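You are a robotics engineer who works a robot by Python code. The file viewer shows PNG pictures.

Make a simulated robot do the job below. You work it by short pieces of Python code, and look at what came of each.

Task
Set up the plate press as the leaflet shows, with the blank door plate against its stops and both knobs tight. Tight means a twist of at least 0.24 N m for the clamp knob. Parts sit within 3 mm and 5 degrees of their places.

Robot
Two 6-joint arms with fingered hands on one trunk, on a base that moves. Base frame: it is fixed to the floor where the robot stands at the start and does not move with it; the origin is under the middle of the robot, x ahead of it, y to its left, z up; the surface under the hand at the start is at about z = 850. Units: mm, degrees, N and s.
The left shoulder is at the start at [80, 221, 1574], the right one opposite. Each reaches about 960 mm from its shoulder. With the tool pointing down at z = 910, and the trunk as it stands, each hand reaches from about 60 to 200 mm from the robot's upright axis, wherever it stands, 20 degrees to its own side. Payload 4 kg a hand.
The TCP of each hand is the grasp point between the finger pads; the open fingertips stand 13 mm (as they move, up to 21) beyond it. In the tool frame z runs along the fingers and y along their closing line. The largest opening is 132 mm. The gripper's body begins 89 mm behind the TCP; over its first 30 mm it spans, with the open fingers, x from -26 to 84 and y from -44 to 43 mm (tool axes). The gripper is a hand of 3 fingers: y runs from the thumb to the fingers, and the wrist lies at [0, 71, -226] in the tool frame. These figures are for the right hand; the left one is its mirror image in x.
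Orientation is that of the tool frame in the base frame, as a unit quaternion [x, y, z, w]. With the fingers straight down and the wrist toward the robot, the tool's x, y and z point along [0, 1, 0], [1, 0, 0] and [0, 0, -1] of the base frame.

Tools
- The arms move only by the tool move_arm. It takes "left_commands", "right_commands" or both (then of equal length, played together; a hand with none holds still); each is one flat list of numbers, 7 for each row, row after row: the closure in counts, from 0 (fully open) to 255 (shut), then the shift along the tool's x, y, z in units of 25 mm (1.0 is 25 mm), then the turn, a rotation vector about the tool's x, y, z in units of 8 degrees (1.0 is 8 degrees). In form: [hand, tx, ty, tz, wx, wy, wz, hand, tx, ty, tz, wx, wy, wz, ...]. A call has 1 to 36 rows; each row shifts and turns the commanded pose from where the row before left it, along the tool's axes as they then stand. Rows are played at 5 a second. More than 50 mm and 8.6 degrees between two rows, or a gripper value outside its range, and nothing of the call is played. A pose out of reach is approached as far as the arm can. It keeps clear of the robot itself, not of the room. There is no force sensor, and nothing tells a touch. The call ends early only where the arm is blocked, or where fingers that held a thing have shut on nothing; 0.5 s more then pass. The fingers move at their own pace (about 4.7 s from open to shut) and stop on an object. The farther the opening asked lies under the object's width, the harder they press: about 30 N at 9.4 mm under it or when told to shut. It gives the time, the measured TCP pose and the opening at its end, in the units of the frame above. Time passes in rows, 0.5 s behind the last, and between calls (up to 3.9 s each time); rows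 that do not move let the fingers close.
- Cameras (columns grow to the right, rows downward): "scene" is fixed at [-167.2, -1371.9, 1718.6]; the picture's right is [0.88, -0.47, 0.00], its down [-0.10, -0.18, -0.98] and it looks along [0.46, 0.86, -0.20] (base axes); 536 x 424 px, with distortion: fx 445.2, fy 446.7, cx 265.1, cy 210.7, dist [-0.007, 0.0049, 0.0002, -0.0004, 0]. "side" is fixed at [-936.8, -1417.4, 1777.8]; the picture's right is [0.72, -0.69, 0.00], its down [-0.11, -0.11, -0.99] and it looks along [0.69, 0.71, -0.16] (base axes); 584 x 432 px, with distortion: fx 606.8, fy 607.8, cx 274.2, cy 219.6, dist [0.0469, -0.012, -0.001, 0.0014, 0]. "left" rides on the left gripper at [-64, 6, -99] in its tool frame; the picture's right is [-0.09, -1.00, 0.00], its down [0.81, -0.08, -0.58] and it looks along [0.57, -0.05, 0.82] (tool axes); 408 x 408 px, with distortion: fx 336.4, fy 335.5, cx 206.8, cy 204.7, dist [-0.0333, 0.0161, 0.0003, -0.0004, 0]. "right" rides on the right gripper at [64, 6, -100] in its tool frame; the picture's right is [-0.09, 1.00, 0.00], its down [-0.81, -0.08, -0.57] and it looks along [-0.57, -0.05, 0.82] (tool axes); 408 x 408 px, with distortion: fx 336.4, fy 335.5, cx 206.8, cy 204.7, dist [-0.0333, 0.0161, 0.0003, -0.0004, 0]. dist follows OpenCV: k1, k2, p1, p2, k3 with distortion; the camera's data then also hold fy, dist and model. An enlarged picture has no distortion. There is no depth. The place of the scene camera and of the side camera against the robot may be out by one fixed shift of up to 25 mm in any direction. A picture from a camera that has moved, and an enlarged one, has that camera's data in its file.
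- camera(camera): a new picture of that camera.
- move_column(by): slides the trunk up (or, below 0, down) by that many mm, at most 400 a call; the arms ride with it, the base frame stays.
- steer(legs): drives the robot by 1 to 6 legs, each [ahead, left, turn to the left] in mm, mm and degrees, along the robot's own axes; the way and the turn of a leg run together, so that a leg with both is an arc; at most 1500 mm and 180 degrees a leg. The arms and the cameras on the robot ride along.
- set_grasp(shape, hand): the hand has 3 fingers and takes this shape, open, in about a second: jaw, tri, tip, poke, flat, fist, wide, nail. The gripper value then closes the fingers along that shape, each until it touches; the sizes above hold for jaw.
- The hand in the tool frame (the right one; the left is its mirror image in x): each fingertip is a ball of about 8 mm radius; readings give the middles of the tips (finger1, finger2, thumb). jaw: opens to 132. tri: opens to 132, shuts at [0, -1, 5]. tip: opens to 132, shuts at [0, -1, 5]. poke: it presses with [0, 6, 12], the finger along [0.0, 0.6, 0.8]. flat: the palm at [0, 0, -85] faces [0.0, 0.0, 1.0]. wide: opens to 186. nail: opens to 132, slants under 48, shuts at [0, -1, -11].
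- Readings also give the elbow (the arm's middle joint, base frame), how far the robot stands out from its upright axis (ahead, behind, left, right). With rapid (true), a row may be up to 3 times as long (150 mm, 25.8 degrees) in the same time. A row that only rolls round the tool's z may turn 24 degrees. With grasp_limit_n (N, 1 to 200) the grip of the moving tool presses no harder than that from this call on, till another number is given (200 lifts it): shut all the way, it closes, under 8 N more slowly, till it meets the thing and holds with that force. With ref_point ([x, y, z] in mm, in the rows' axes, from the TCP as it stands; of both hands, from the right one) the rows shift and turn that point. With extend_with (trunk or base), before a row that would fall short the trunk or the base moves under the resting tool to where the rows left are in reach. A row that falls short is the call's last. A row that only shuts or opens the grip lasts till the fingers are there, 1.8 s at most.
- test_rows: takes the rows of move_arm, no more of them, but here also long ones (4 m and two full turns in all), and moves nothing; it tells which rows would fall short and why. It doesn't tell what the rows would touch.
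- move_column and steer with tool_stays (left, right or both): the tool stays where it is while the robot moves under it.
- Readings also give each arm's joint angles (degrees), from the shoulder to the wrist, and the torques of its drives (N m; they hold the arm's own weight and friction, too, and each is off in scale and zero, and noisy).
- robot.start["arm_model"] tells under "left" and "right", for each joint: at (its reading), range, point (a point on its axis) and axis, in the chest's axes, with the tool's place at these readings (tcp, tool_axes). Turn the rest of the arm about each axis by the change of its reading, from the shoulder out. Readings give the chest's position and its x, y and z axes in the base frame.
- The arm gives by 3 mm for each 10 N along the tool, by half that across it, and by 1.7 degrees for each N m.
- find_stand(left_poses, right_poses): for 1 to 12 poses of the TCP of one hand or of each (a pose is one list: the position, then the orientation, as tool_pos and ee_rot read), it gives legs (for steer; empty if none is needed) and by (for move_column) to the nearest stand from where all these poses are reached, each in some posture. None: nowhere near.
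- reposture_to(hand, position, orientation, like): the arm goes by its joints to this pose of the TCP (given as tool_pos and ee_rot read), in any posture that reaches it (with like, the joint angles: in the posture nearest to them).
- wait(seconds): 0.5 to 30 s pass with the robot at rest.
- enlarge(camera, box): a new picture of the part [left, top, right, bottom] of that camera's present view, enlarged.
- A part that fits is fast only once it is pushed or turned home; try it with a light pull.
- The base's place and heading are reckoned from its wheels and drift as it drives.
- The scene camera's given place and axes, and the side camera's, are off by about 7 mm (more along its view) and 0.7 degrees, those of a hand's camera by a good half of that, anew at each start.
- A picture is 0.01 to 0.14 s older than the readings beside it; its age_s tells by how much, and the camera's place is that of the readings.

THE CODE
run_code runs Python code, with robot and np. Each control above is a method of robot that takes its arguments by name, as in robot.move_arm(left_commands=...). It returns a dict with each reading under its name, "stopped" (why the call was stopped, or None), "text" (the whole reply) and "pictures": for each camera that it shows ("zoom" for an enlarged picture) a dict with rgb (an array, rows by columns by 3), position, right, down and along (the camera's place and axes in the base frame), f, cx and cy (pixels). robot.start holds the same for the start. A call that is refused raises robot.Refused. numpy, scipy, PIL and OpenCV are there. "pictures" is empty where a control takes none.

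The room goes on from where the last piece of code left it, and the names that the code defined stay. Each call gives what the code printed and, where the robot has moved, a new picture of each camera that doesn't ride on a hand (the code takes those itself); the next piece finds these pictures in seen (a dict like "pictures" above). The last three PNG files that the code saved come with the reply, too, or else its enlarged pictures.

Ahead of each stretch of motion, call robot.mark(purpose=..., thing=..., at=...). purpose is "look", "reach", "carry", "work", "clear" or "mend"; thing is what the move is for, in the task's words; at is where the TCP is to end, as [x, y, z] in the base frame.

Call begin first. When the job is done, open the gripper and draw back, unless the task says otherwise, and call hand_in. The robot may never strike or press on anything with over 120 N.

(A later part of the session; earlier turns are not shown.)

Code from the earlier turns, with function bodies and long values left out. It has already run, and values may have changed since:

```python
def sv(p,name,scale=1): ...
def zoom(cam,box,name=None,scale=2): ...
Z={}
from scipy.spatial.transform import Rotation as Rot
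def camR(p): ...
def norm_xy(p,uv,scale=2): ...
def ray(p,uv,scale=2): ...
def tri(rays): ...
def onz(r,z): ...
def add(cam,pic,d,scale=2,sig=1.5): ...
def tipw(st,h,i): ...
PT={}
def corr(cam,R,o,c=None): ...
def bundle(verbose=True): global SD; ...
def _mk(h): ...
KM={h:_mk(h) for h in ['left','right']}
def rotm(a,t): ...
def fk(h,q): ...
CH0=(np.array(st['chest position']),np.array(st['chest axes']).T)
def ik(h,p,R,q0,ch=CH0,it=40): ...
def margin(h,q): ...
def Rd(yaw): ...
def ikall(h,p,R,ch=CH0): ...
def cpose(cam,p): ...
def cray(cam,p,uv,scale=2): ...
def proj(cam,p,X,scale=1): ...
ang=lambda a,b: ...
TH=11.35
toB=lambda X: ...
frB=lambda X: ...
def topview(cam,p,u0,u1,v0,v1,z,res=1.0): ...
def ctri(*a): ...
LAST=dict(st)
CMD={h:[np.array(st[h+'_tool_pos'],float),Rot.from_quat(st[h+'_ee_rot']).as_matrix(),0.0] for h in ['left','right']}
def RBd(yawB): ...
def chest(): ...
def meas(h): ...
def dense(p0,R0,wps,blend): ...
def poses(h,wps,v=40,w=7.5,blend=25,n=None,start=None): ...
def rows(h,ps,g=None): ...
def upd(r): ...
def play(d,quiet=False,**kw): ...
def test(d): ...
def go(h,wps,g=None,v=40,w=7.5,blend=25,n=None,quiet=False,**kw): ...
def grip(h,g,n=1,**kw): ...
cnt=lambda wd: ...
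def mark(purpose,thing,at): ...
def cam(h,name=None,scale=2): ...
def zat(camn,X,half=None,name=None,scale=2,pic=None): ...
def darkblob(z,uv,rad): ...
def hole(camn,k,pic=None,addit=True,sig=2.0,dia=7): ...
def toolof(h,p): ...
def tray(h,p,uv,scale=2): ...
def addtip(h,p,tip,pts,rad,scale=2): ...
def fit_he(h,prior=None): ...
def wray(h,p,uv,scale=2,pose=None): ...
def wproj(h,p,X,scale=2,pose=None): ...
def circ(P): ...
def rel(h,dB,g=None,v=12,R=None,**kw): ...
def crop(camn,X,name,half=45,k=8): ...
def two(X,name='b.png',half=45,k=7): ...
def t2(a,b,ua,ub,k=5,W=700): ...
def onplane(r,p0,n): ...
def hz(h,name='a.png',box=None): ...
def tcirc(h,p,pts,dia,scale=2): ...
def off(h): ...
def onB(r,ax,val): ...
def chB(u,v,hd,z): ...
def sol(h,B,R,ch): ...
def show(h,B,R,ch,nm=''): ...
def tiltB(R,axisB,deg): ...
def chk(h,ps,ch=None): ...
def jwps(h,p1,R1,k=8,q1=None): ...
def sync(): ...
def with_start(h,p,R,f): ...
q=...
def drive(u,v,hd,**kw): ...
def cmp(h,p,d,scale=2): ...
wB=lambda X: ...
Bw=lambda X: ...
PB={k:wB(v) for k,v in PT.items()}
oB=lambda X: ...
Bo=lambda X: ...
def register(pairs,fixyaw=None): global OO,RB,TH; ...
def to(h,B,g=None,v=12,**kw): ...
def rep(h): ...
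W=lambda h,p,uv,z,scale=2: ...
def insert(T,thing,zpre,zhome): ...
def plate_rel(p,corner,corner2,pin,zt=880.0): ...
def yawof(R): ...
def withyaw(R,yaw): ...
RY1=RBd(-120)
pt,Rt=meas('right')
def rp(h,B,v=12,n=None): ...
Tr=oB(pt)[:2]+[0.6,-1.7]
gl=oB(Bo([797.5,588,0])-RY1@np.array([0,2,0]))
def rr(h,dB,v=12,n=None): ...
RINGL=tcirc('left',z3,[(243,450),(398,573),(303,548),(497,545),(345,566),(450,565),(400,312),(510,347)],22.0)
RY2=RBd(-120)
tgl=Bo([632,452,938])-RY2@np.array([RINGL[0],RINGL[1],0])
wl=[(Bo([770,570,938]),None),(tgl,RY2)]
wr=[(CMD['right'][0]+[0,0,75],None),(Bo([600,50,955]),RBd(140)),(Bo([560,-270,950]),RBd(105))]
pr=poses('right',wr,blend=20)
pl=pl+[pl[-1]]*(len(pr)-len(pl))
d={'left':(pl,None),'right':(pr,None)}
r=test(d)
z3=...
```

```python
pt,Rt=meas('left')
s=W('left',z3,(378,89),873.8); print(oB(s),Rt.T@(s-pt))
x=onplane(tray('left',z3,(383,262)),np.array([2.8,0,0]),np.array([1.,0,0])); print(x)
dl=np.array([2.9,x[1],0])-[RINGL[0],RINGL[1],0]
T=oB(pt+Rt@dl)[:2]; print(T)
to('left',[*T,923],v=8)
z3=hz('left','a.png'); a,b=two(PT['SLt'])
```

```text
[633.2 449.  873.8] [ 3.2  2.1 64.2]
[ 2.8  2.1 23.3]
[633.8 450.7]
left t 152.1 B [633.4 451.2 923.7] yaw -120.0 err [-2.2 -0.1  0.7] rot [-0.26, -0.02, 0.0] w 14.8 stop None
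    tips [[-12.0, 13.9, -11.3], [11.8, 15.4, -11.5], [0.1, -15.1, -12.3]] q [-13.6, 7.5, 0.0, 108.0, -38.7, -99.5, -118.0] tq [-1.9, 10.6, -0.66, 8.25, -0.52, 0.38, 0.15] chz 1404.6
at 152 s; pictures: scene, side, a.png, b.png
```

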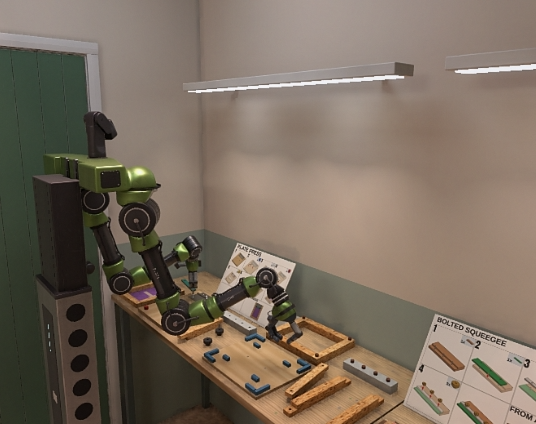

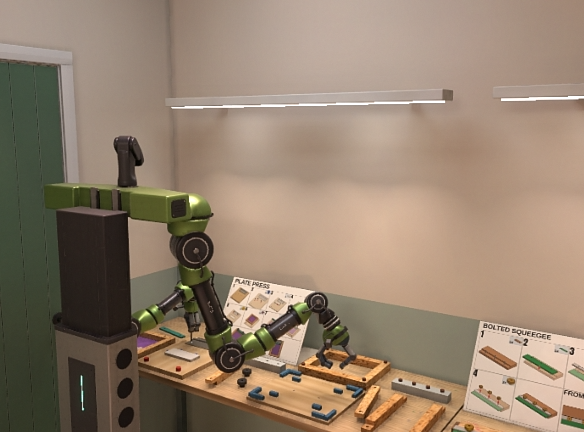

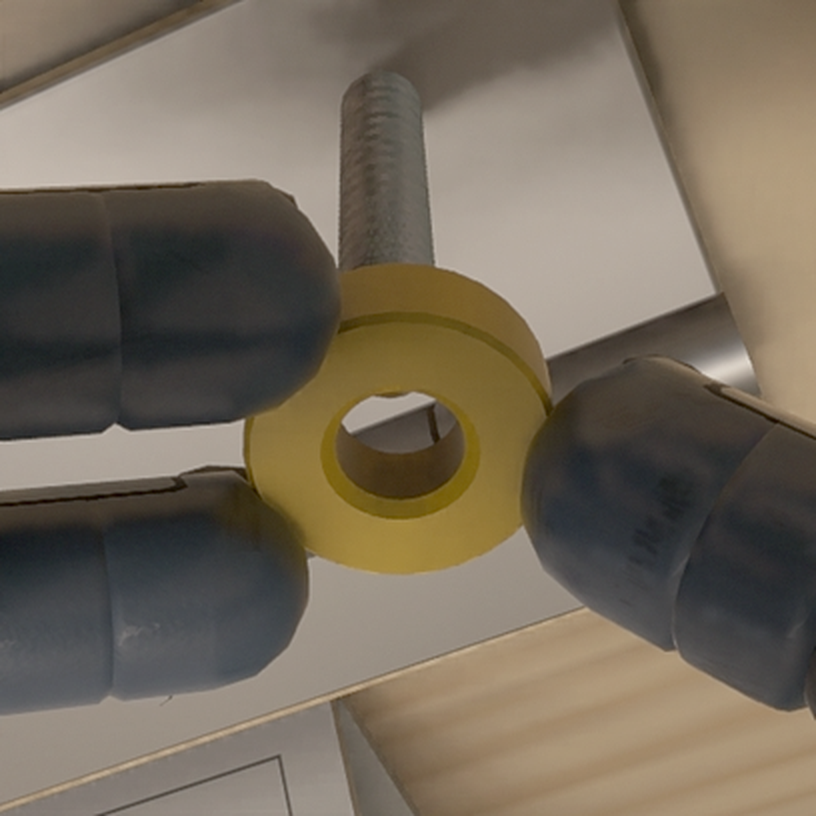

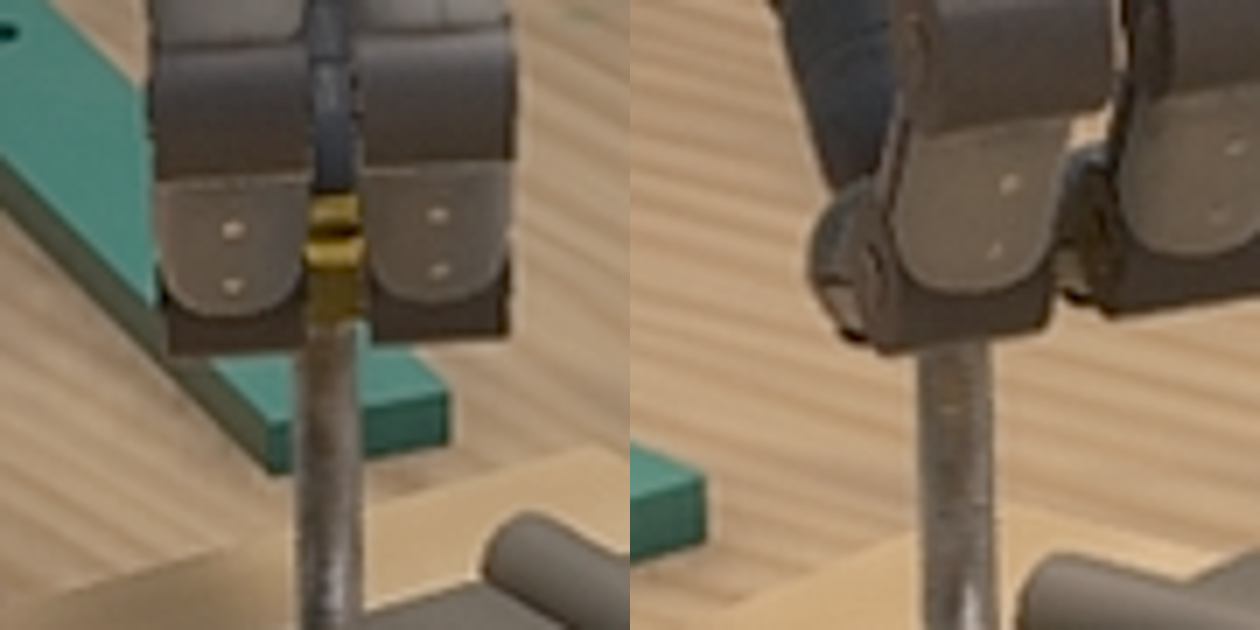

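```python
print(onz(tray('left',z3,(393,397)),1.5)-[3.1,0,0])
p0=CMD['left'][0]
pl=[(p0+frB([-0.6,0.3,-1.2]),RY2),(p0+frB([-1,0.5,-3]),RY2)]+[(p0+frB([-1,0.5,-dz]),RY2) for dz in (5.5,9,13,18,24,31,37,42,45,46)]
play({'left':(pl,None)})
hz('left','c.png')
mark('clear','yellow spacer',Bo([633,451,950]))
grip('left',cnt(24),1)
z3=hz('left','a.png')
```

```text
[-0.2  1.6  1.5]
left t 155.0 B [632.9 451.1 876.8] yaw -120.0 err [-1.7 -0.7 -0.2] rot [-0.04, -0.11, 0.0] w 14.9 stop None
    tips [[-12.5, 15.0, -10.2], [11.8, 15.4, -11.5], [0.1, -15.1, -12.3]] q [-13.7, 5.5, 0.0, 102.3, -38.2, -93.7, -113.2] tq [-1.67, 10.57, -1.61, 8.77, -0.53, 0.37, 0.17] chz 1404.6
left t 156.0 B [632.8 451.  876.9] yaw -120.0 err [-1.9 -0.7 -0.1] rot [-0.04, -0.11, 0.0] w 22.7 stop None
    tips [[-12.6, 19.9, -11.2], [11.9, 19.0, -11.2], [-0.2, -19.8, -11.6]] q [-13.7, 5.5, 0.0, 102.4, -38.2, -93.7, -113.2] tq [-1.85, 12.02, -0.75, 7.7, -0.37, 0.28, 0.02] chz 1404.6
at 156 s; pictures: scene, side, c.png, a.png
```

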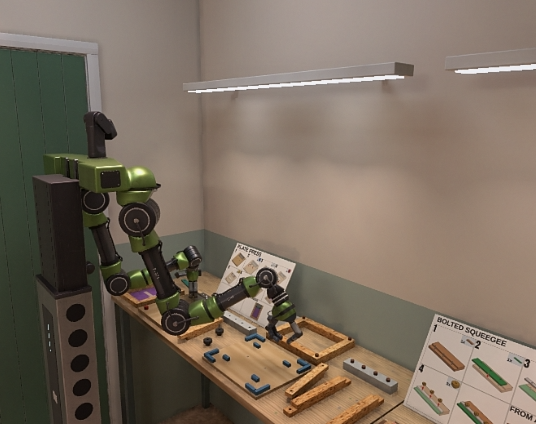

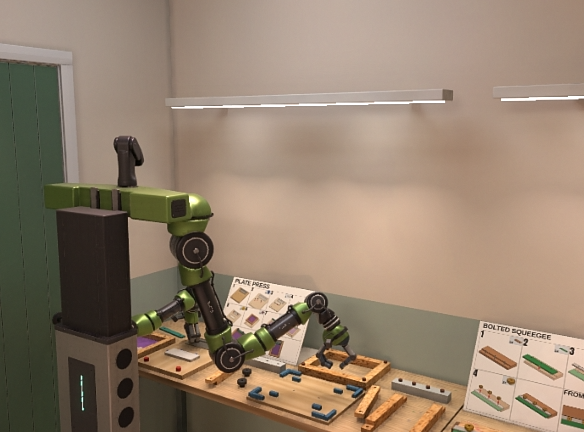

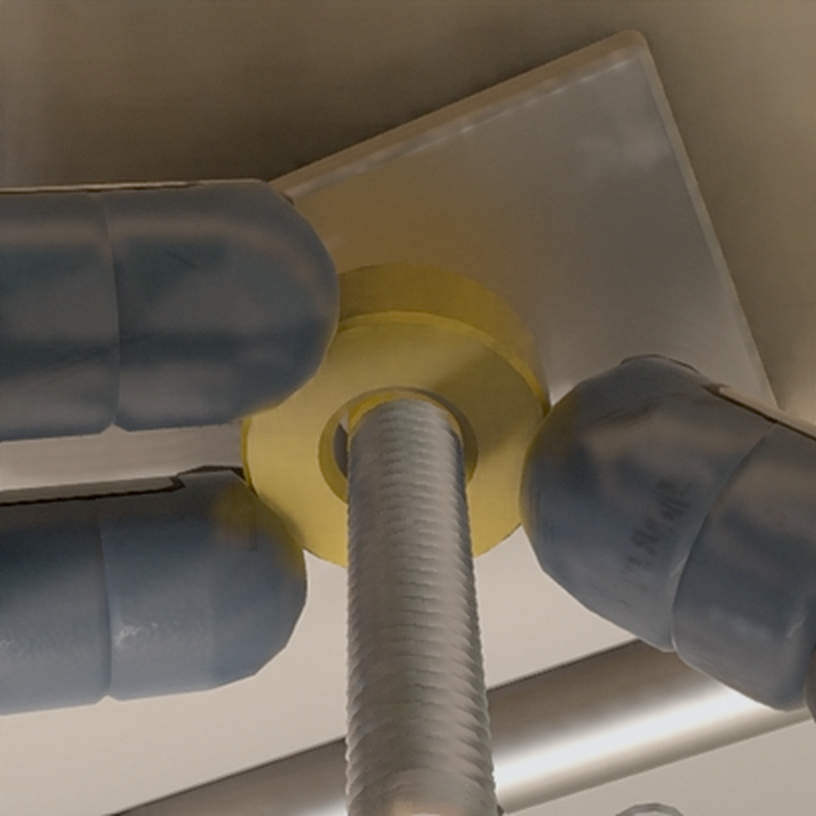

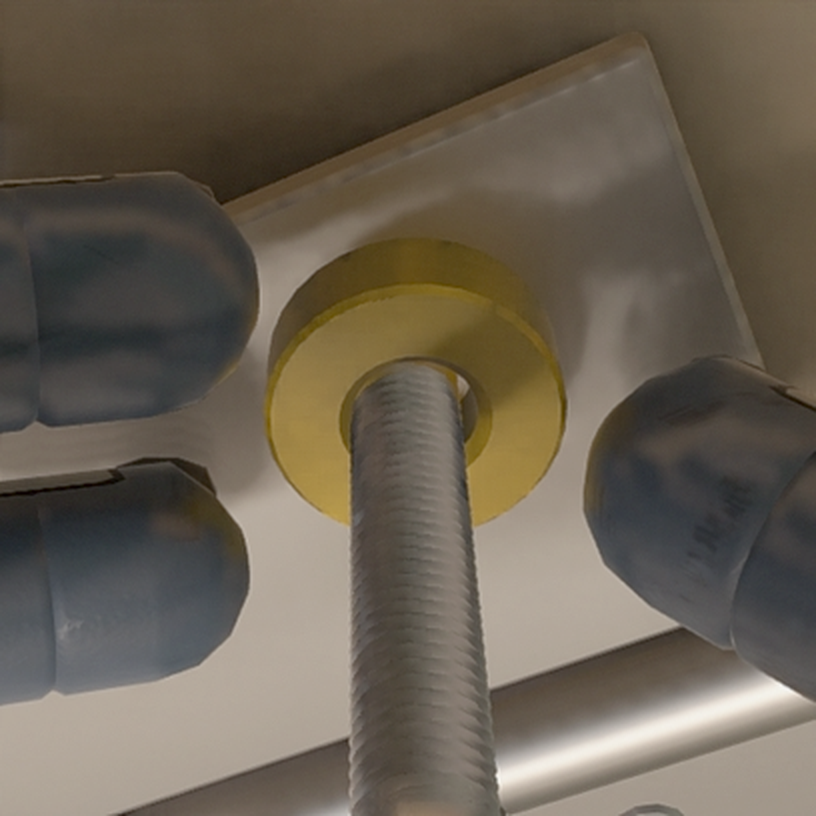

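```python
def chB(u,v,hd,z): 
    R=Rot.from_euler('z',hd+TH,degrees=True).as_matrix()@CH0[1]; return (Bo([u,v,z])+R@[2,0,0],R)
def sol(h,B,R,ch):
    p=Bo(B); pc=ch[1].T@(p+R@np.array([0,71,-226])-ch[0]); az=np.degrees(np.arctan2(pc[1]-KM[h]['pt'][0][1],pc[0]-75))
    Rc=ch[1].T@R; yaw=(np.degrees(np.arctan2(Rc[1,1],Rc[0,1]))-az+180)%360-180; s=1 if h=='left' else -1
    return ik(h,p,R,[s*az,20,65,s*35*np.sin(np.radians(yaw)),-75-35*np.cos(np.radians(yaw)),s*yaw],ch)
def RK(yaw,t=7): return RBd(yaw)@Rot.from_euler('x',-t,degrees=True).as_matrix()
print(toB(RK(0)@[0,71,-226]),toB(RK(0)@[0,25,0]))
x,y,h0=LAST['robot x, y, heading']; print(oB([x,y,0]),h0-TH)
for (u,v) in [(85,100),(100,100)]:
    ch=chB(u,v,0,1404); print(u,v)
    show('left',[626,670,870],RBd(181),ch); show('left',[632,400,945],RBd(180),ch); show('left',[632,392,900],RBd(180),ch); show('left',[720,650,849],RBd(168.5),ch)
    ch=chB(u,v,0,1580)
    for S_ in ([632,332],[632,452]):
        for zz in (932,946):
            print(S_,zz,[(yw,None if (q:=sol('left',[*S_,zz],RK(yw),ch)) is None else (round(q[2]),round(q[4]),round(q[5]))) for yw in (160,60,30,0,-30,-60,-140)])
```

```text
[ 42.9   0.  233. ] [24.8  0.   3. ]
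[112.2 266.8   0. ] -0.5500684270110732
85 100
 left [626, 670, 870] (35, [42, 23, 77, 27, -70, 137])
 left [632, 400, 945] (2, [12, 8, 111, 8, -80, 170])
 left [632, 392, 900] (2, [10, 6, 106, 7, -72, 170])
 left [720, 650, 849] (47, [35, 38, 49, 32, -61, 124])
[632, 332] 932 [(160, (80, -58, 152)), (60, (65, -103, 56)), (30, (61, -112, 28)), (0, (60, -115, -2)), (-30, (61, -112, -31)), (-60, (66, -102, -59)), (-140, (79, -64, -132))]
[632, 332] 946 [(160, (83, -61, 152)), (60, (68, -106, 57)), (30, (64, -115, 29)), (0, (63, -118, -2)), (-30, (65, -114, -32)), (-60, (69, -104, -60)), (-140, (81, -66, -133))]
[632, 452] 932 [(160, (75, -62, 135)), (60, (57, -106, 42)), (30, (54, -112, 14)), (0, (54, -112, -16)), (-30, (58, -106, -44)), (-60, (63, -95, -71)), (-140, (76, -58, -148))]
[632, 452] 946 [(160, (78, -64, 136)), (60, (61, -109, 43)), (30, (58, -115, 14)), (0, (58, -115, -16)), (-30, (61, -108, -45)), (-60, (66, -97, -72)), (-140, (79, -60, -149))]
100 100
 left [626, 670, 870] (36, [43, 21, 79, 27, -71, 136])
 left [632, 400, 945] (3, [12, 6, 114, 8, -80, 169])
 left [632, 392, 900] (3, [11, 3, 109, 7, -73, 169])
 left [720, 650, 849] (48, [36, 35, 54, 32, -64, 124])
[632, 332] 932 [(160, (83, -59, 152)), (60, (69, -104, 56)), (30, (65, -114, 28)), (0, (64, -117, -2)), (-30, (66, -113, -32)), (-60, (70, -103, -59)), (-140, (82, -65, -132))]
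[632, 332] 946 [(160, (86, -61, 152)), (60, (72, -107, 58)), (30, (68, -116, 29)), (0, (67, -119, -2)), (-30, (69, -115, -33)), (-60, (73, -105, -61)), (-140, (84, -67, -133))]
[632, 452] 932 [(160, (78, -63, 134)), (60, (62, -108, 42)), (30, (59, -114, 14)), (0, (59, -114, -16)), (-30, (62, -107, -45)), (-60, (67, -95, -72)), (-140, (79, -59, -149))]
[632, 452] 946 [(160, (81, -65, 135)), (60, (65, -110, 44)), (30, (62, -117, 14)), (0, (62, -117, -17)), (-30, (65, -110, -46)), (-60, (70, -98, -73)), (-140, (82, -61, -150))]
at 156 s; pictures: none, as the robot has not moved
```

```python
rel('left',[0,0,80],v=35,quiet=True)
mark('reach','screen frame',Bo([626,668,870]))
upd(robot.set_grasp(shape='jaw',hand='left')); CMD['left'][2]=0
drive(70,72,-0.55,tool_stays='left')
Lr=cam('left','a.png')
```

```text
[ -47.4 -188.3] 6.84270110724583e-05 None [71.1 76.4  0. ] 0.04993157298892825
left t 162.8 B [629.8 453.7 955.9] yaw -119.7 err [0. 0. 0.] rot [-0.0, 0.0, -0.0] w 131.9 stop None
    tips [[-11.8, 74.2, 5.8], [11.8, 74.0, 5.0], [-0.9, -74.8, 3.2]] q [11.6, 15.5, 0.0, 102.9, -28.8, -89.5, -138.4] tq [-0.94, 13.27, -1.36, 8.26, -0.3, 0.42, 0.02] chz 1405.0
right t 162.8 B [ 515.1 -454.7  952.8] yaw 105.4 err [0. 0. 0.] rot [-0.0, 0.0, 0.0] w 23.7 stop None
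    tips [[12.6, 20.5, -11.2], [-12.6, 20.0, -11.6], [-0.2, -21.2, -12.4]] q [35.2, 11.1, 0.0, 108.5, -24.1, -86.5, -146.3] tq [-1.64, 12.65, 0.33, 7.84, -0.32, 0.59, 0.26] chz 1405.0
at 163 s; pictures: scene, side, a.png
```

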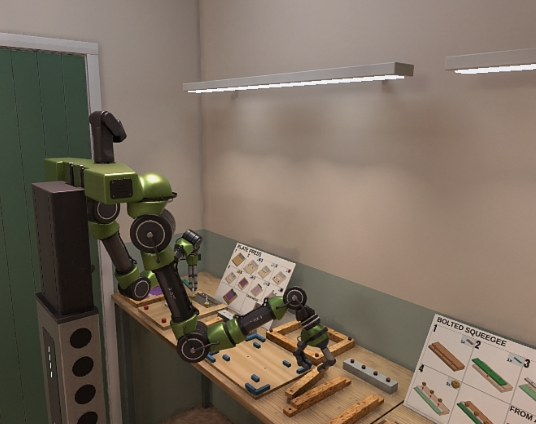

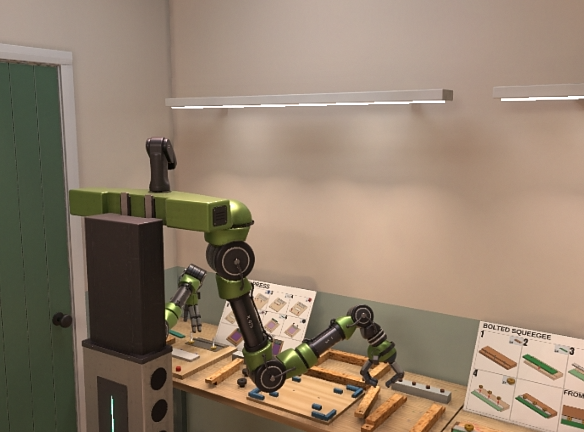

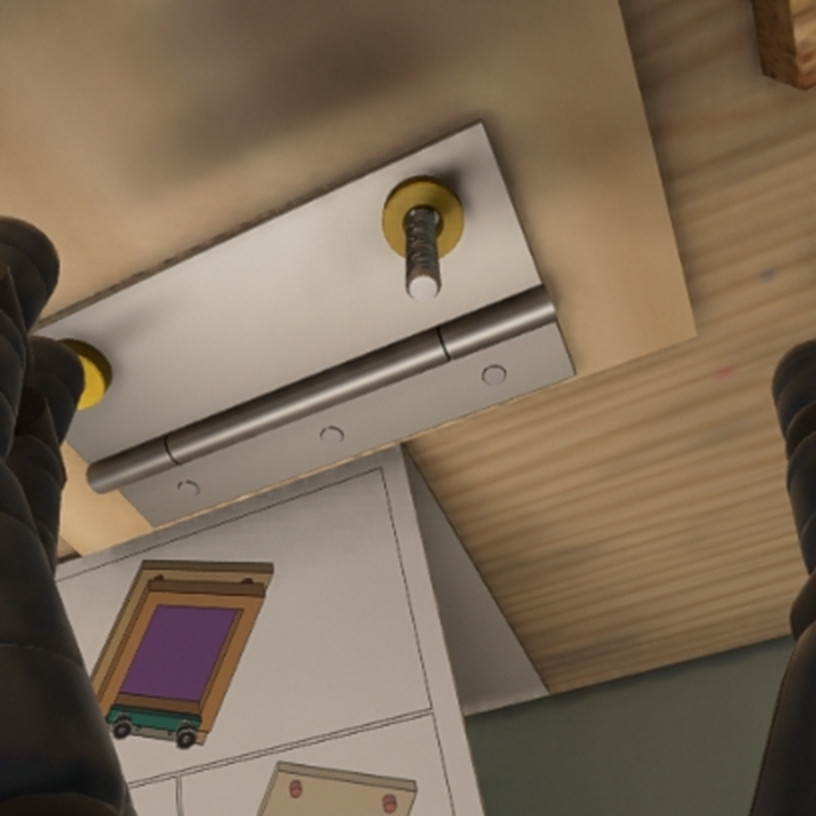

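```python
cmp_=[(W('left',Lr,(423,288),922.6),np.array([631.5,452.8])),(W('left',Lr,(482,126),873.7),np.array([616.2,477.5])),(W('left',Lr,(45,326),873.7),np.array([616.2,320]),[1,0]),(W('left',Lr,(619,2),868.3),np.array([600,517.7]),[0,1]),(W('left',Lr,(696,335),868.3),np.array([700,517.7]),[0,1])]
print([oB(c[0]) for c in cmp_],PB['SLt'],PB['HFL'])
register(cmp_,fixyaw=0.5)
print('knuckle',oB(W('left',Lr,(445,343),876)),oB(W('left',Lr,(172,450),876)))
ch=chest()
pA,RA=CMD['left'][:2]; pE=Bo([626,664,930]); RE=RBd(181)
qA=sol('left',oB(pA),RA,ch); qE=sol('left',oB(pE),RE,ch); print(qA,qE)
wl=[]
for s in np.linspace(0,1,15)[1:]:
    yaw=-119.7+(181+119.7)*s; p=pA+(pE-pA)*s+np.array([0,0,8])*np.sin(np.pi*s)
    az=np.degrees(np.arctan2(*(oB(p)[:2]-[148,294])[::-1])); rl=yaw-az
    t=34*max(0,np.cos(np.radians(rl*90/125)))**1.3 if abs(rl)<125 else 0
    wl.append((p,tiltB(RBd(yaw),[-np.sin(np.radians(az)),np.cos(np.radians(az)),0],-t)))
pl=poses('left',wl,w=8.3,blend=0); print(len(pl)); chk('left',pl)
box=np.array([[x,y,14] for x in (-22,22) for y in (-42,42)]+[[0,-72,-45],[22,75,-45],[-22,75,-45],[-85,6,-100],[-85,6,-85]])
for p,R in pl[::3]:
    X=oB(p+box@R.T); print(oB(p),'tilt',round(np.degrees(np.arccos(-R[2,2]))),'zmin',X[:,2].min().round(),'leaf',(714+(X[:,2]-858)*0.58-X[:,0]).min().round(),'vmax',X[:,1].max().round())
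```

```text
[array([629.3, 452. , 922.6]), array([614.9, 476. , 873.7]), array([613.3, 331.1, 873.7]), array([603. , 517. , 868.3]), array([704.8, 516. , 868.3])] [631.6 452.9 922.7] [616.9 477.6 873.6]
reg [3.75, -4.12, 12.46] [-0.2  0.3  0.6 -0.5 -0.3  0.   0.   0.3  0.  -0.2 -0.6]
knuckle [671.6 443.6 876. ] [672.1 340.3 876. ]
[  11.8   15.9  101.9  -28.6  -89.  -138.3] [ 41.6  27.8  79.1  25.7 -76.  139.9]
39
left [25, 22, 18, 16, 14, 11, 9, 6, 4, 2, 0, -2, -4, -5, -6, -7, -7, -7, -7, -7, -6, -5, -4, -2, 0, 2, 4, 6, 9, 12, 15, 18, 21, 24, 27, 31, 35, 35, 32] [ 42.  28.  79.  26. -76. 140.]
[631.6 457.7 955.9] tilt 0 zmin 942.0 leaf 93.0 vmax 523.0
[631.2 474.7 955.8] tilt 4 zmin 940.0 leaf 109.0 vmax 546.0
[630.7 491.  955.5] tilt 11 zmin 937.0 leaf 96.0 vmax 555.0
[630.3 507.2 955. ] tilt 19 zmin 930.0 leaf 92.0 vmax 554.0
[629.8 523.6 954.2] tilt 27 zmin 921.0 leaf 96.0 vmax 562.0
[629.4 540.4 952.9] tilt 32 zmin 916.0 leaf 96.0 vmax 565.0
[628.9 557.6 951.1] tilt 34 zmin 916.0 leaf 98.0 vmax 597.0
[628.4 574.8 948.8] tilt 32 zmin 912.0 leaf 103.0 vmax 631.0
[628.  591.7 946. ] tilt 27 zmin 913.0 leaf 107.0 vmax 657.0
[627.5 608.  942.9] tilt 20 zmin 917.0 leaf 96.0 vmax 676.0
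[627.1 624.2 939.4] tilt 12 zmin 921.0 leaf 85.0 vmax 693.0
[626.6 640.5 935.7] tilt 4 zmin 919.0 leaf 78.0 vmax 711.0
[626.2 657.2 931.7] tilt 0 zmin 918.0 leaf 78.0 vmax 742.0
at 163 s; pictures: none, as the robot has not moved
```

```python
wl=[]
for s in np.linspace(0,1,15)[1:]:
    yaw=-119.7+(181+119.7)*s; p=pA+(pE-pA)*(1-(1-s)**1.8)
    az=np.degrees(np.arctan2(*(oB(p)[:2]-[148,294])[::-1])); rl=yaw-az
    t=46*max(0,np.cos(np.radians(rl*90/125)))**1.5 if abs(rl)<125 else 0
    wl.append((p,tiltB(RBd(yaw),[-np.sin(np.radians(az)),np.cos(np.radians(az)),0],-t)))
pl=poses('left',wl,w=8.3,blend=0); print(len(pl)); chk('left',pl)
XX=np.vstack([oB(p+box@R.T) for p,R in pl]); print(XX[:,2].min(),XX[:,1].max(),np.linalg.norm(np.c_[XX[:,:2]-[631,452],np.maximum(0,XX[:,2]-923)],axis=1).min())
n1=32; r=test({'left':(pl[:n1],cnt(42))})
if 'every row' in r['text']:
    play({'left':(pl[:n1],cnt(42))}); Lf0=cam('left','b.png'); pose_f0=meas('left')
    play({'left':(pl[n1:],cnt(42))}); Lf=cam('left','a.png')
```

```text
40
left [25, 22, 19, 17, 15, 13, 12, 10, 9, 8, 7, 6, 6, 6, 6, 6, 7, 7, 8, 9, 8, 9, 9, 9, 9, 9, 10, 11, 12, 14, 16, 18, 20, 22, 25, 28, 31, 35, 35, 32] [ 42.  28.  79.  26. -76. 140.]
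892.8639726438456 748.8823396496693 15.888441108759064
every row is in reach
left fingertips at the last pose, as now bent (base frame): [[428.0, 828.0, 930.0], [412.0, 811.0, 925.0], [530.0, 719.0, 926.0]]
left t 170.3 B [624.5 652.8 931.3] yaw 125.2 err [-1.7 -0.8  0. ] rot [-0.08, 0.13, 0.05] w 42.5 stop None
    tips [[-11.7, 29.0, 5.1], [11.9, 27.8, 4.6], [0.3, -30.5, 5.0]] q [43.6, 27.1, 0.0, 80.0, 41.2, -97.8, 85.5] tq [-2.47, 17.43, -0.67, 8.43, 0.52, 0.31, 0.18] chz 1404.4
left t 172.5 B [625.8 664.1 929.6] yaw -179.1 err [-0.2  0.1 -0.4] rot [0.16, -0.02, -0.13] w 42.5 stop None
    tips [[-11.7, 29.0, 5.1], [11.9, 27.8, 4.6], [0.3, -30.5, 5.0]] q [41.5, 27.1, 0.0, 80.9, 25.6, -76.6, 140.2] tq [-1.48, 18.7, -0.82, 7.97, 0.35, 0.32, 0.1] chz 1404.4
at 172 s; pictures: scene, side, b.png, a.png
```

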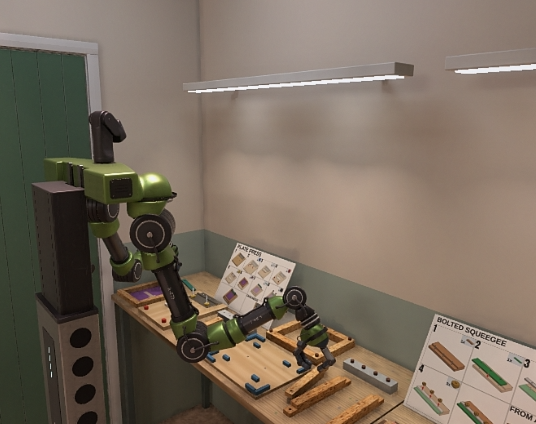

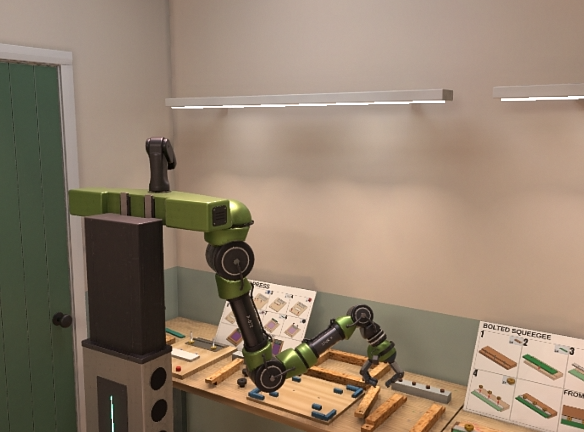

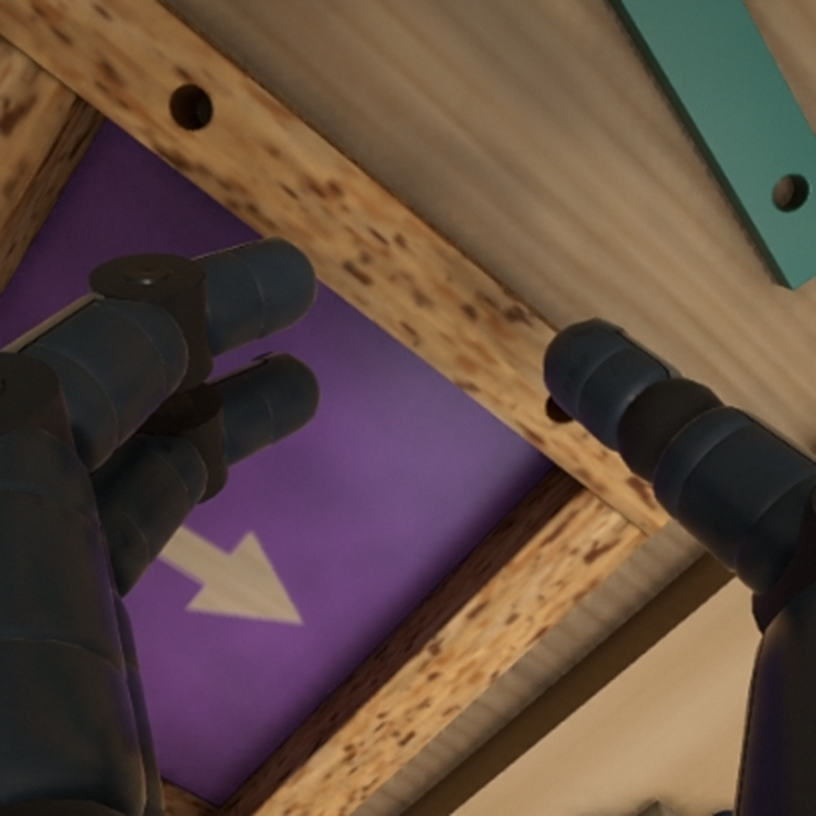

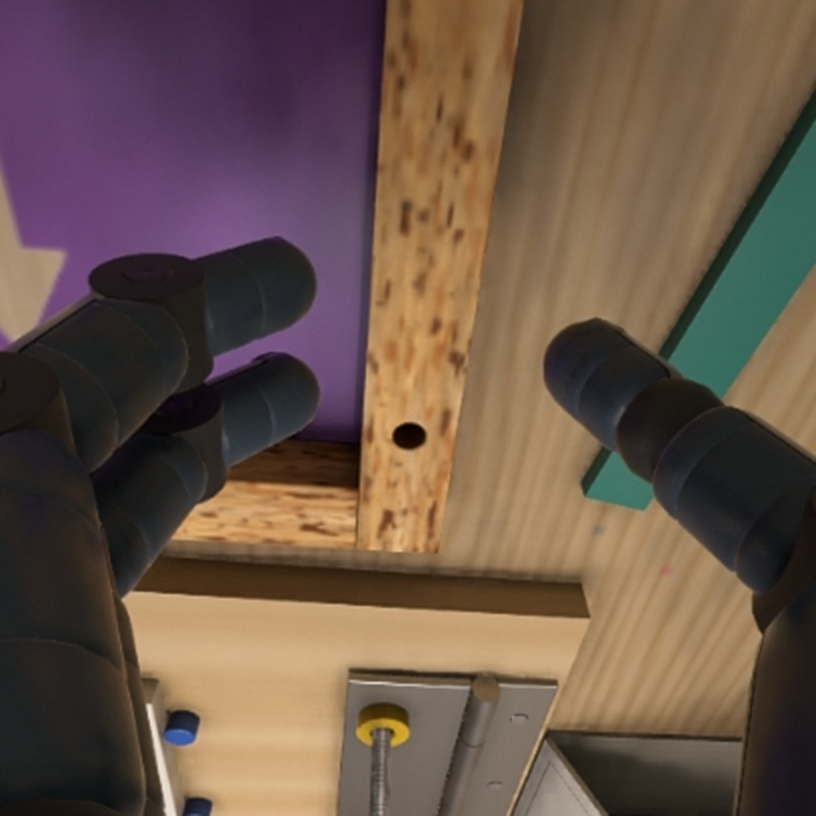

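```python
F2=oB(W('left',Lf,(409,436),875)); F1=oB(onz(wray('left',Lf0,(191,107),pose=pose_f0),875)); print(F1,F2,PB['F1'],PB['F2'])
E=[oB(W('left',Lf,uv,875)) for uv in [(387,2),(357,548),(523,2),(437,552)]]; print(E)
print(np.degrees(np.arctan2(-(E[0]+E[2]-E[1]-E[3])[0],(E[0]+E[2]-E[1]-E[3])[1])))
print('hole dia',np.linalg.norm(W('left',Lf,(392,436),875)-W('left',Lf,(426,436),875)))
print('G2',oB(onz(wray('left',Lf0,(790,192),pose=pose_f0),858.7)),PB['G2'],PB['G1'])
zoom('left',[50,330,118,398],'a.png')
```

```text
[624.  724.4 875. ] [627.  606.3 875. ] [626.2 724.2 874.4] [628.2 603.7 874.4]
[array([611.4, 715.8, 875. ]), array([614.4, 557.3, 875. ]), array([638.7, 718.8, 875. ]), array([641.4, 558. , 875. ])]
1.0327389077287774
hole dia 10.013151233200897
G2 [707.8 594.3 858.7] [710.1 593.  858.3] [734.3 710.8 858.3]
at 172 s; pictures: a.png
```

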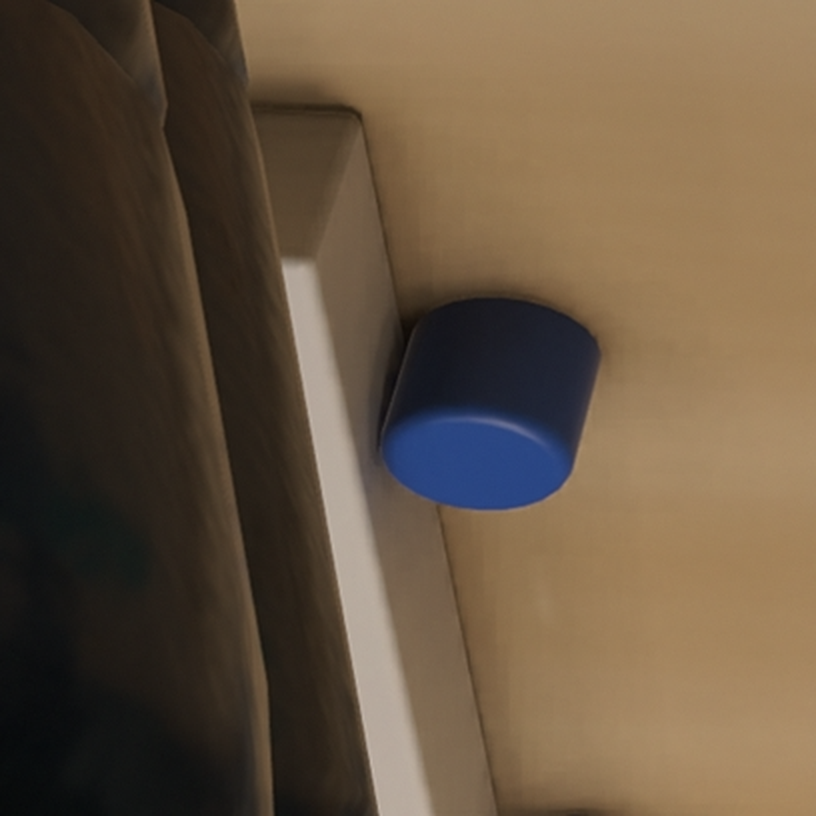

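```python
mark('reach','screen frame',Bo([626,672,869.5]))
to('left',[625.6,672,869.5],cnt(38),v=20)
grip('left',255,1,grasp_limit_n=200)
Lg0=cam('left','c.png'); pose_g0=meas('left')
mark('carry','screen frame',Bo([632,398,899]))
rel('left',[0,0,30],v=8)
Lg1=cam('left','a.png'); zs=zat('scene',Bw([510,660,900]),name='b.png')
```

```text
left t 173.9 B [623.5 672.  869.9] yaw -179.1 err [-2.3  0.   0. ] rot [0.09, 0.07, -0.13] w 39.5 stop None
    tips [[-11.6, 27.0, 4.6], [12.1, 27.0, 4.4], [0.4, -27.4, 3.6]] q [42.3, 26.8, 0.0, 71.4, 27.3, -68.2, 135.0] tq [-1.95, 17.85, -0.68, 8.72, 0.33, 0.51, 0.05] chz 1404.4
left t 175.5 B [624.2 671.9 869. ] yaw -179.0 err [-1.6 -0.  -0.9] rot [0.09, 0.07, 0.03] w 26.0 stop None
    tips [[-11.6, 16.2, 4.1], [11.9, 17.0, 3.6], [0.3, -21.5, 2.7]] q [42.2, 26.8, 0.0, 71.1, 27.3, -68.1, 135.0] tq [-0.9, 18.72, -1.58, 8.86, 0.22, 0.45, 0.08] chz 1404.4
left t 177.3 B [623.8 671.6 899.6] yaw -179.1 err [-2.  -0.3 -0.3] rot [0.06, -0.25, -0.06] w 26.0 stop None
    tips [[-11.7, 18.1, 5.0], [13.0, 17.8, 5.1], [0.4, -20.2, 2.4]] q [42.2, 27.1, 0.0, 75.8, 26.7, -72.3, 137.3] tq [-1.4, 19.66, -0.97, 9.36, 0.27, 0.28, 0.14] chz 1404.4
at 177 s; pictures: scene, side, c.png, a.png, b.png
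```

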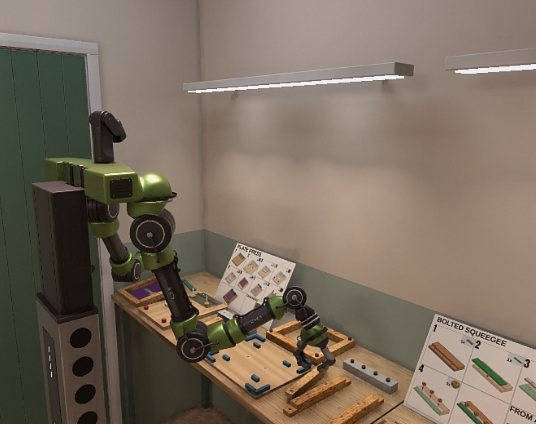

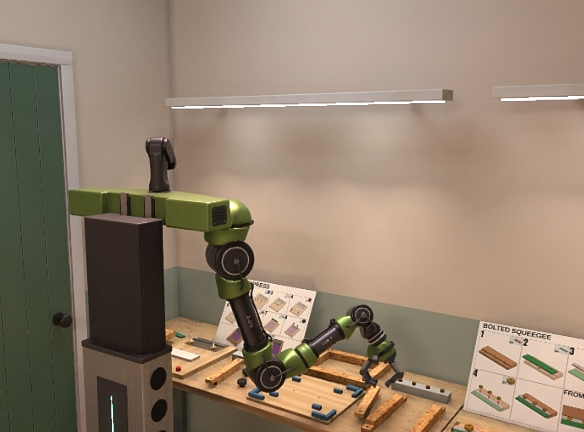

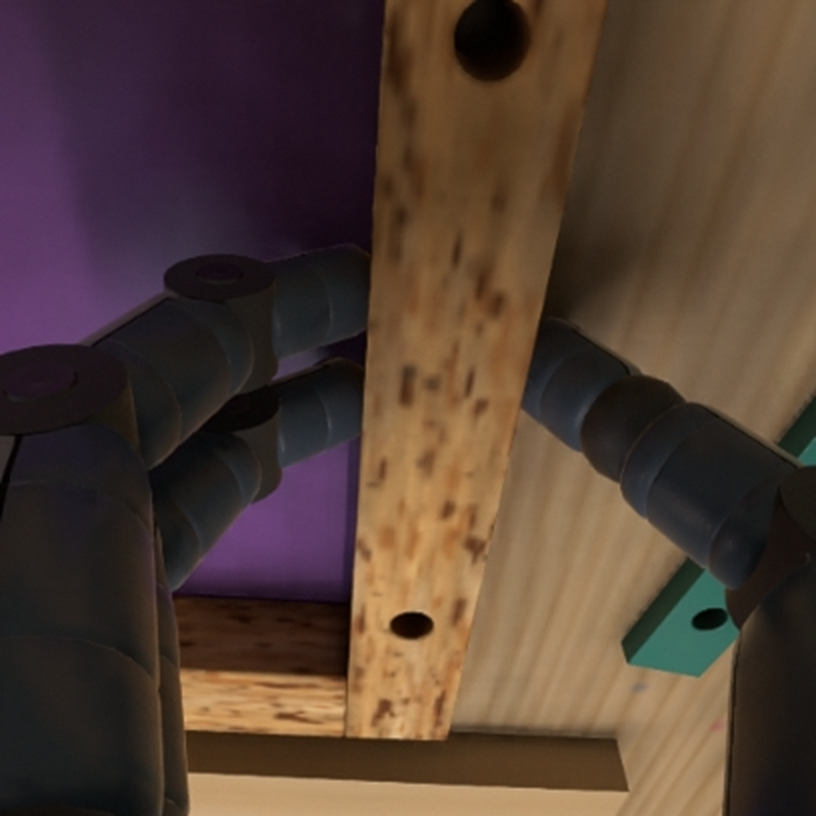

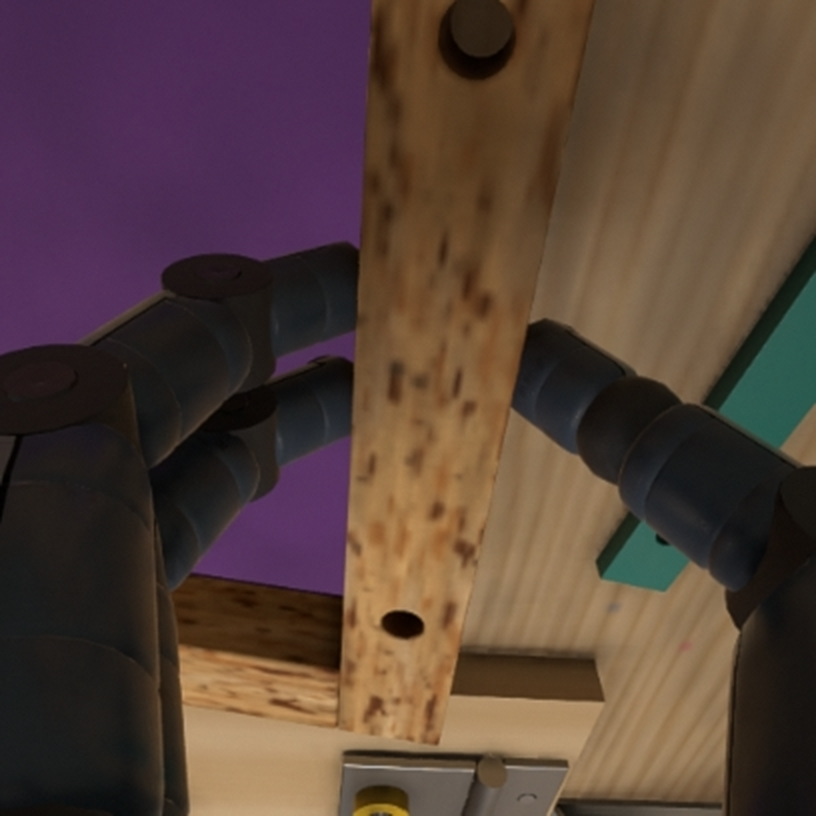

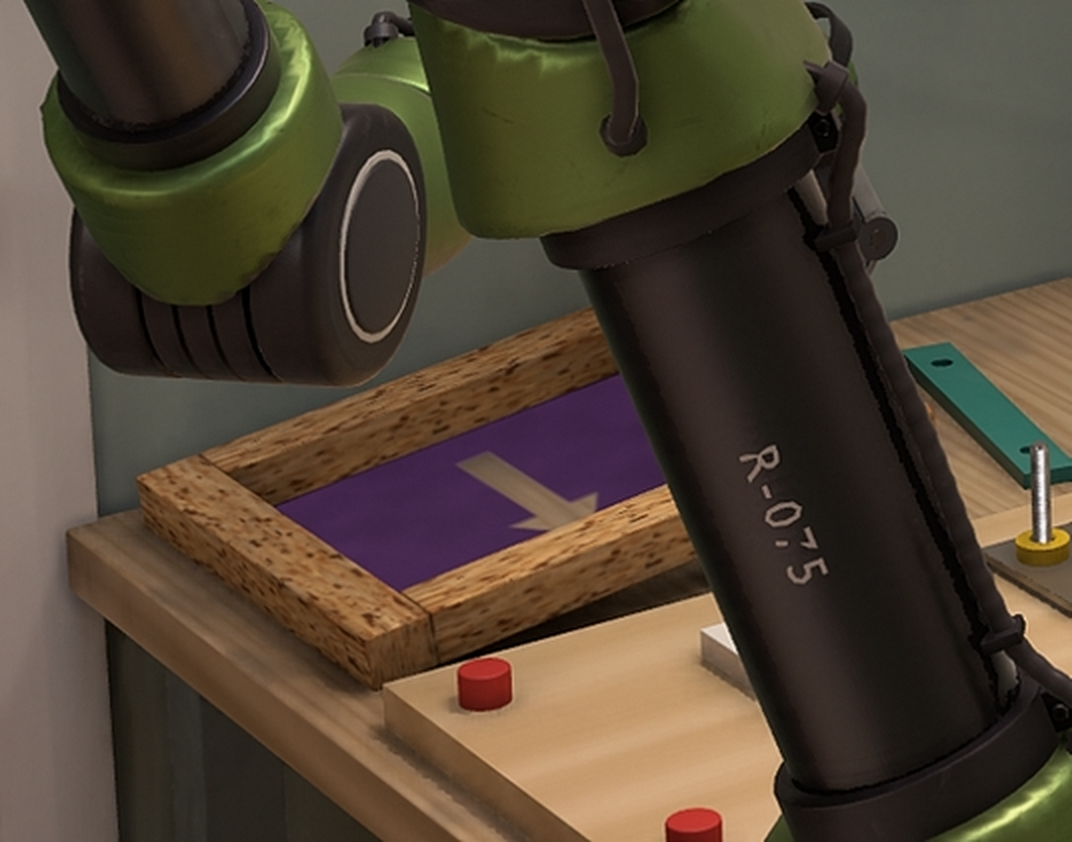

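```python
print(wB(onz(cray('scene',zs,(374,689)),851.3)),wB(onz(cray('scene',Z['s_left'],(340,520)),851.3)))
go('left',[(CMD['left'][0],RK(181,5))],w=2)
Lg2=cam('left','a.png'); zs=zat('scene',Bw([510,660,900]),name='b.png')
```

```text
[386.9 551.4 851.3] [384.5 550.6 851.3]
left t 179.4 B [624.2 671.7 899.6] yaw -179.0 err [-1.6 -0.2 -0.3] rot [-0.12, -0.58, -0.04] w 25.5 stop None
    tips [[-12.3, 18.9, 5.3], [12.2, 19.6, 6.2], [0.4, -20.2, 2.4]] q [41.0, 29.6, 0.0, 72.5, 23.1, -74.7, 139.0] tq [-1.8, 20.28, -0.65, 9.14, -0.02, 0.13, 0.06] chz 1404.4
at 179 s; pictures: scene, side, a.png, b.png
```

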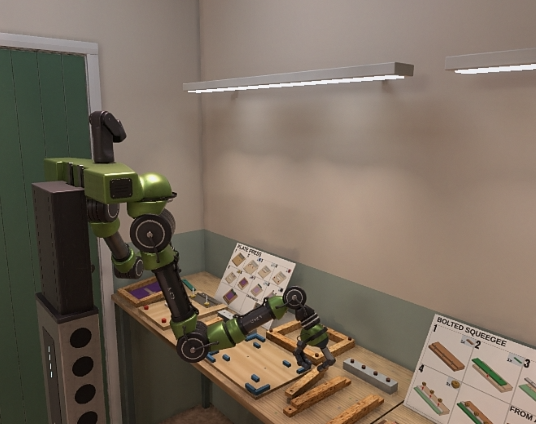

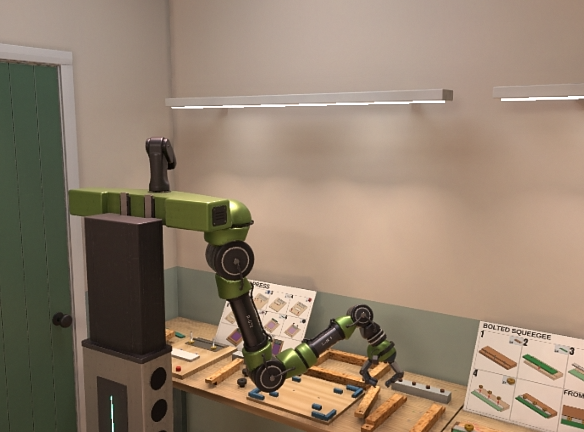

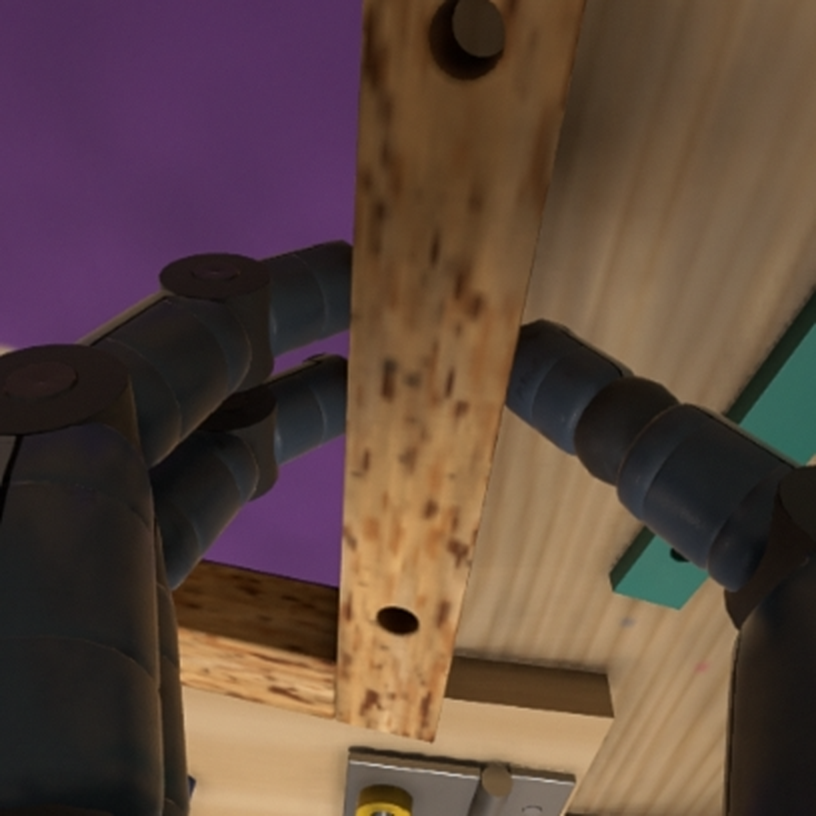

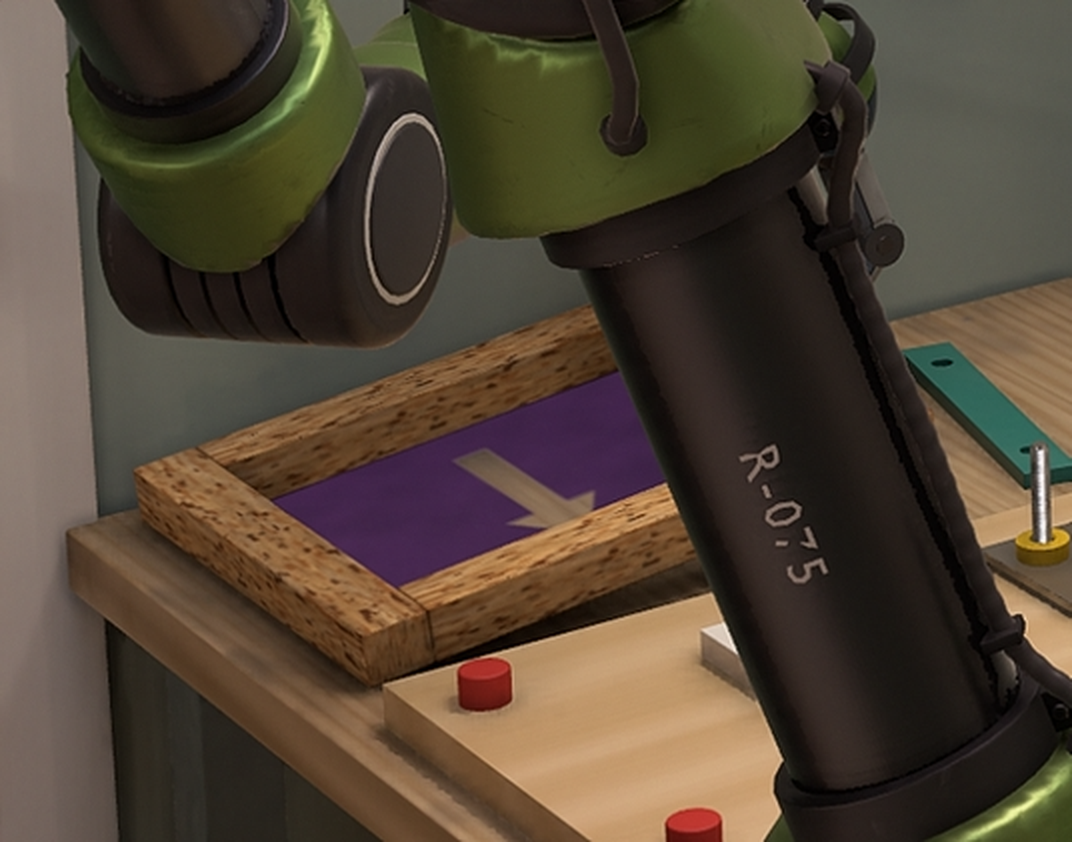

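```python
go('left',[(CMD['left'][0],RK(181,12))],w=2.5)
Lg3=cam('left','a.png'); zs=zat('scene',Bw([510,660,900]),name='b.png')
```

```text
left t 180.7 B [624.5 671.8 900.2] yaw -179.1 err [-1.3 -0.1  0.3] rot [-0.12, -0.55, -0.06] w 25.2 stop None
    tips [[-12.3, 18.3, 6.0], [12.2, 19.6, 6.2], [0.4, -20.2, 2.4]] q [39.3, 33.7, 0.0, 66.7, 17.9, -77.9, 141.2] tq [-2.17, 22.22, -0.46, 8.84, -0.02, -0.12, 0.15] chz 1404.4
at 181 s; pictures: scene, side, a.png, b.png
```

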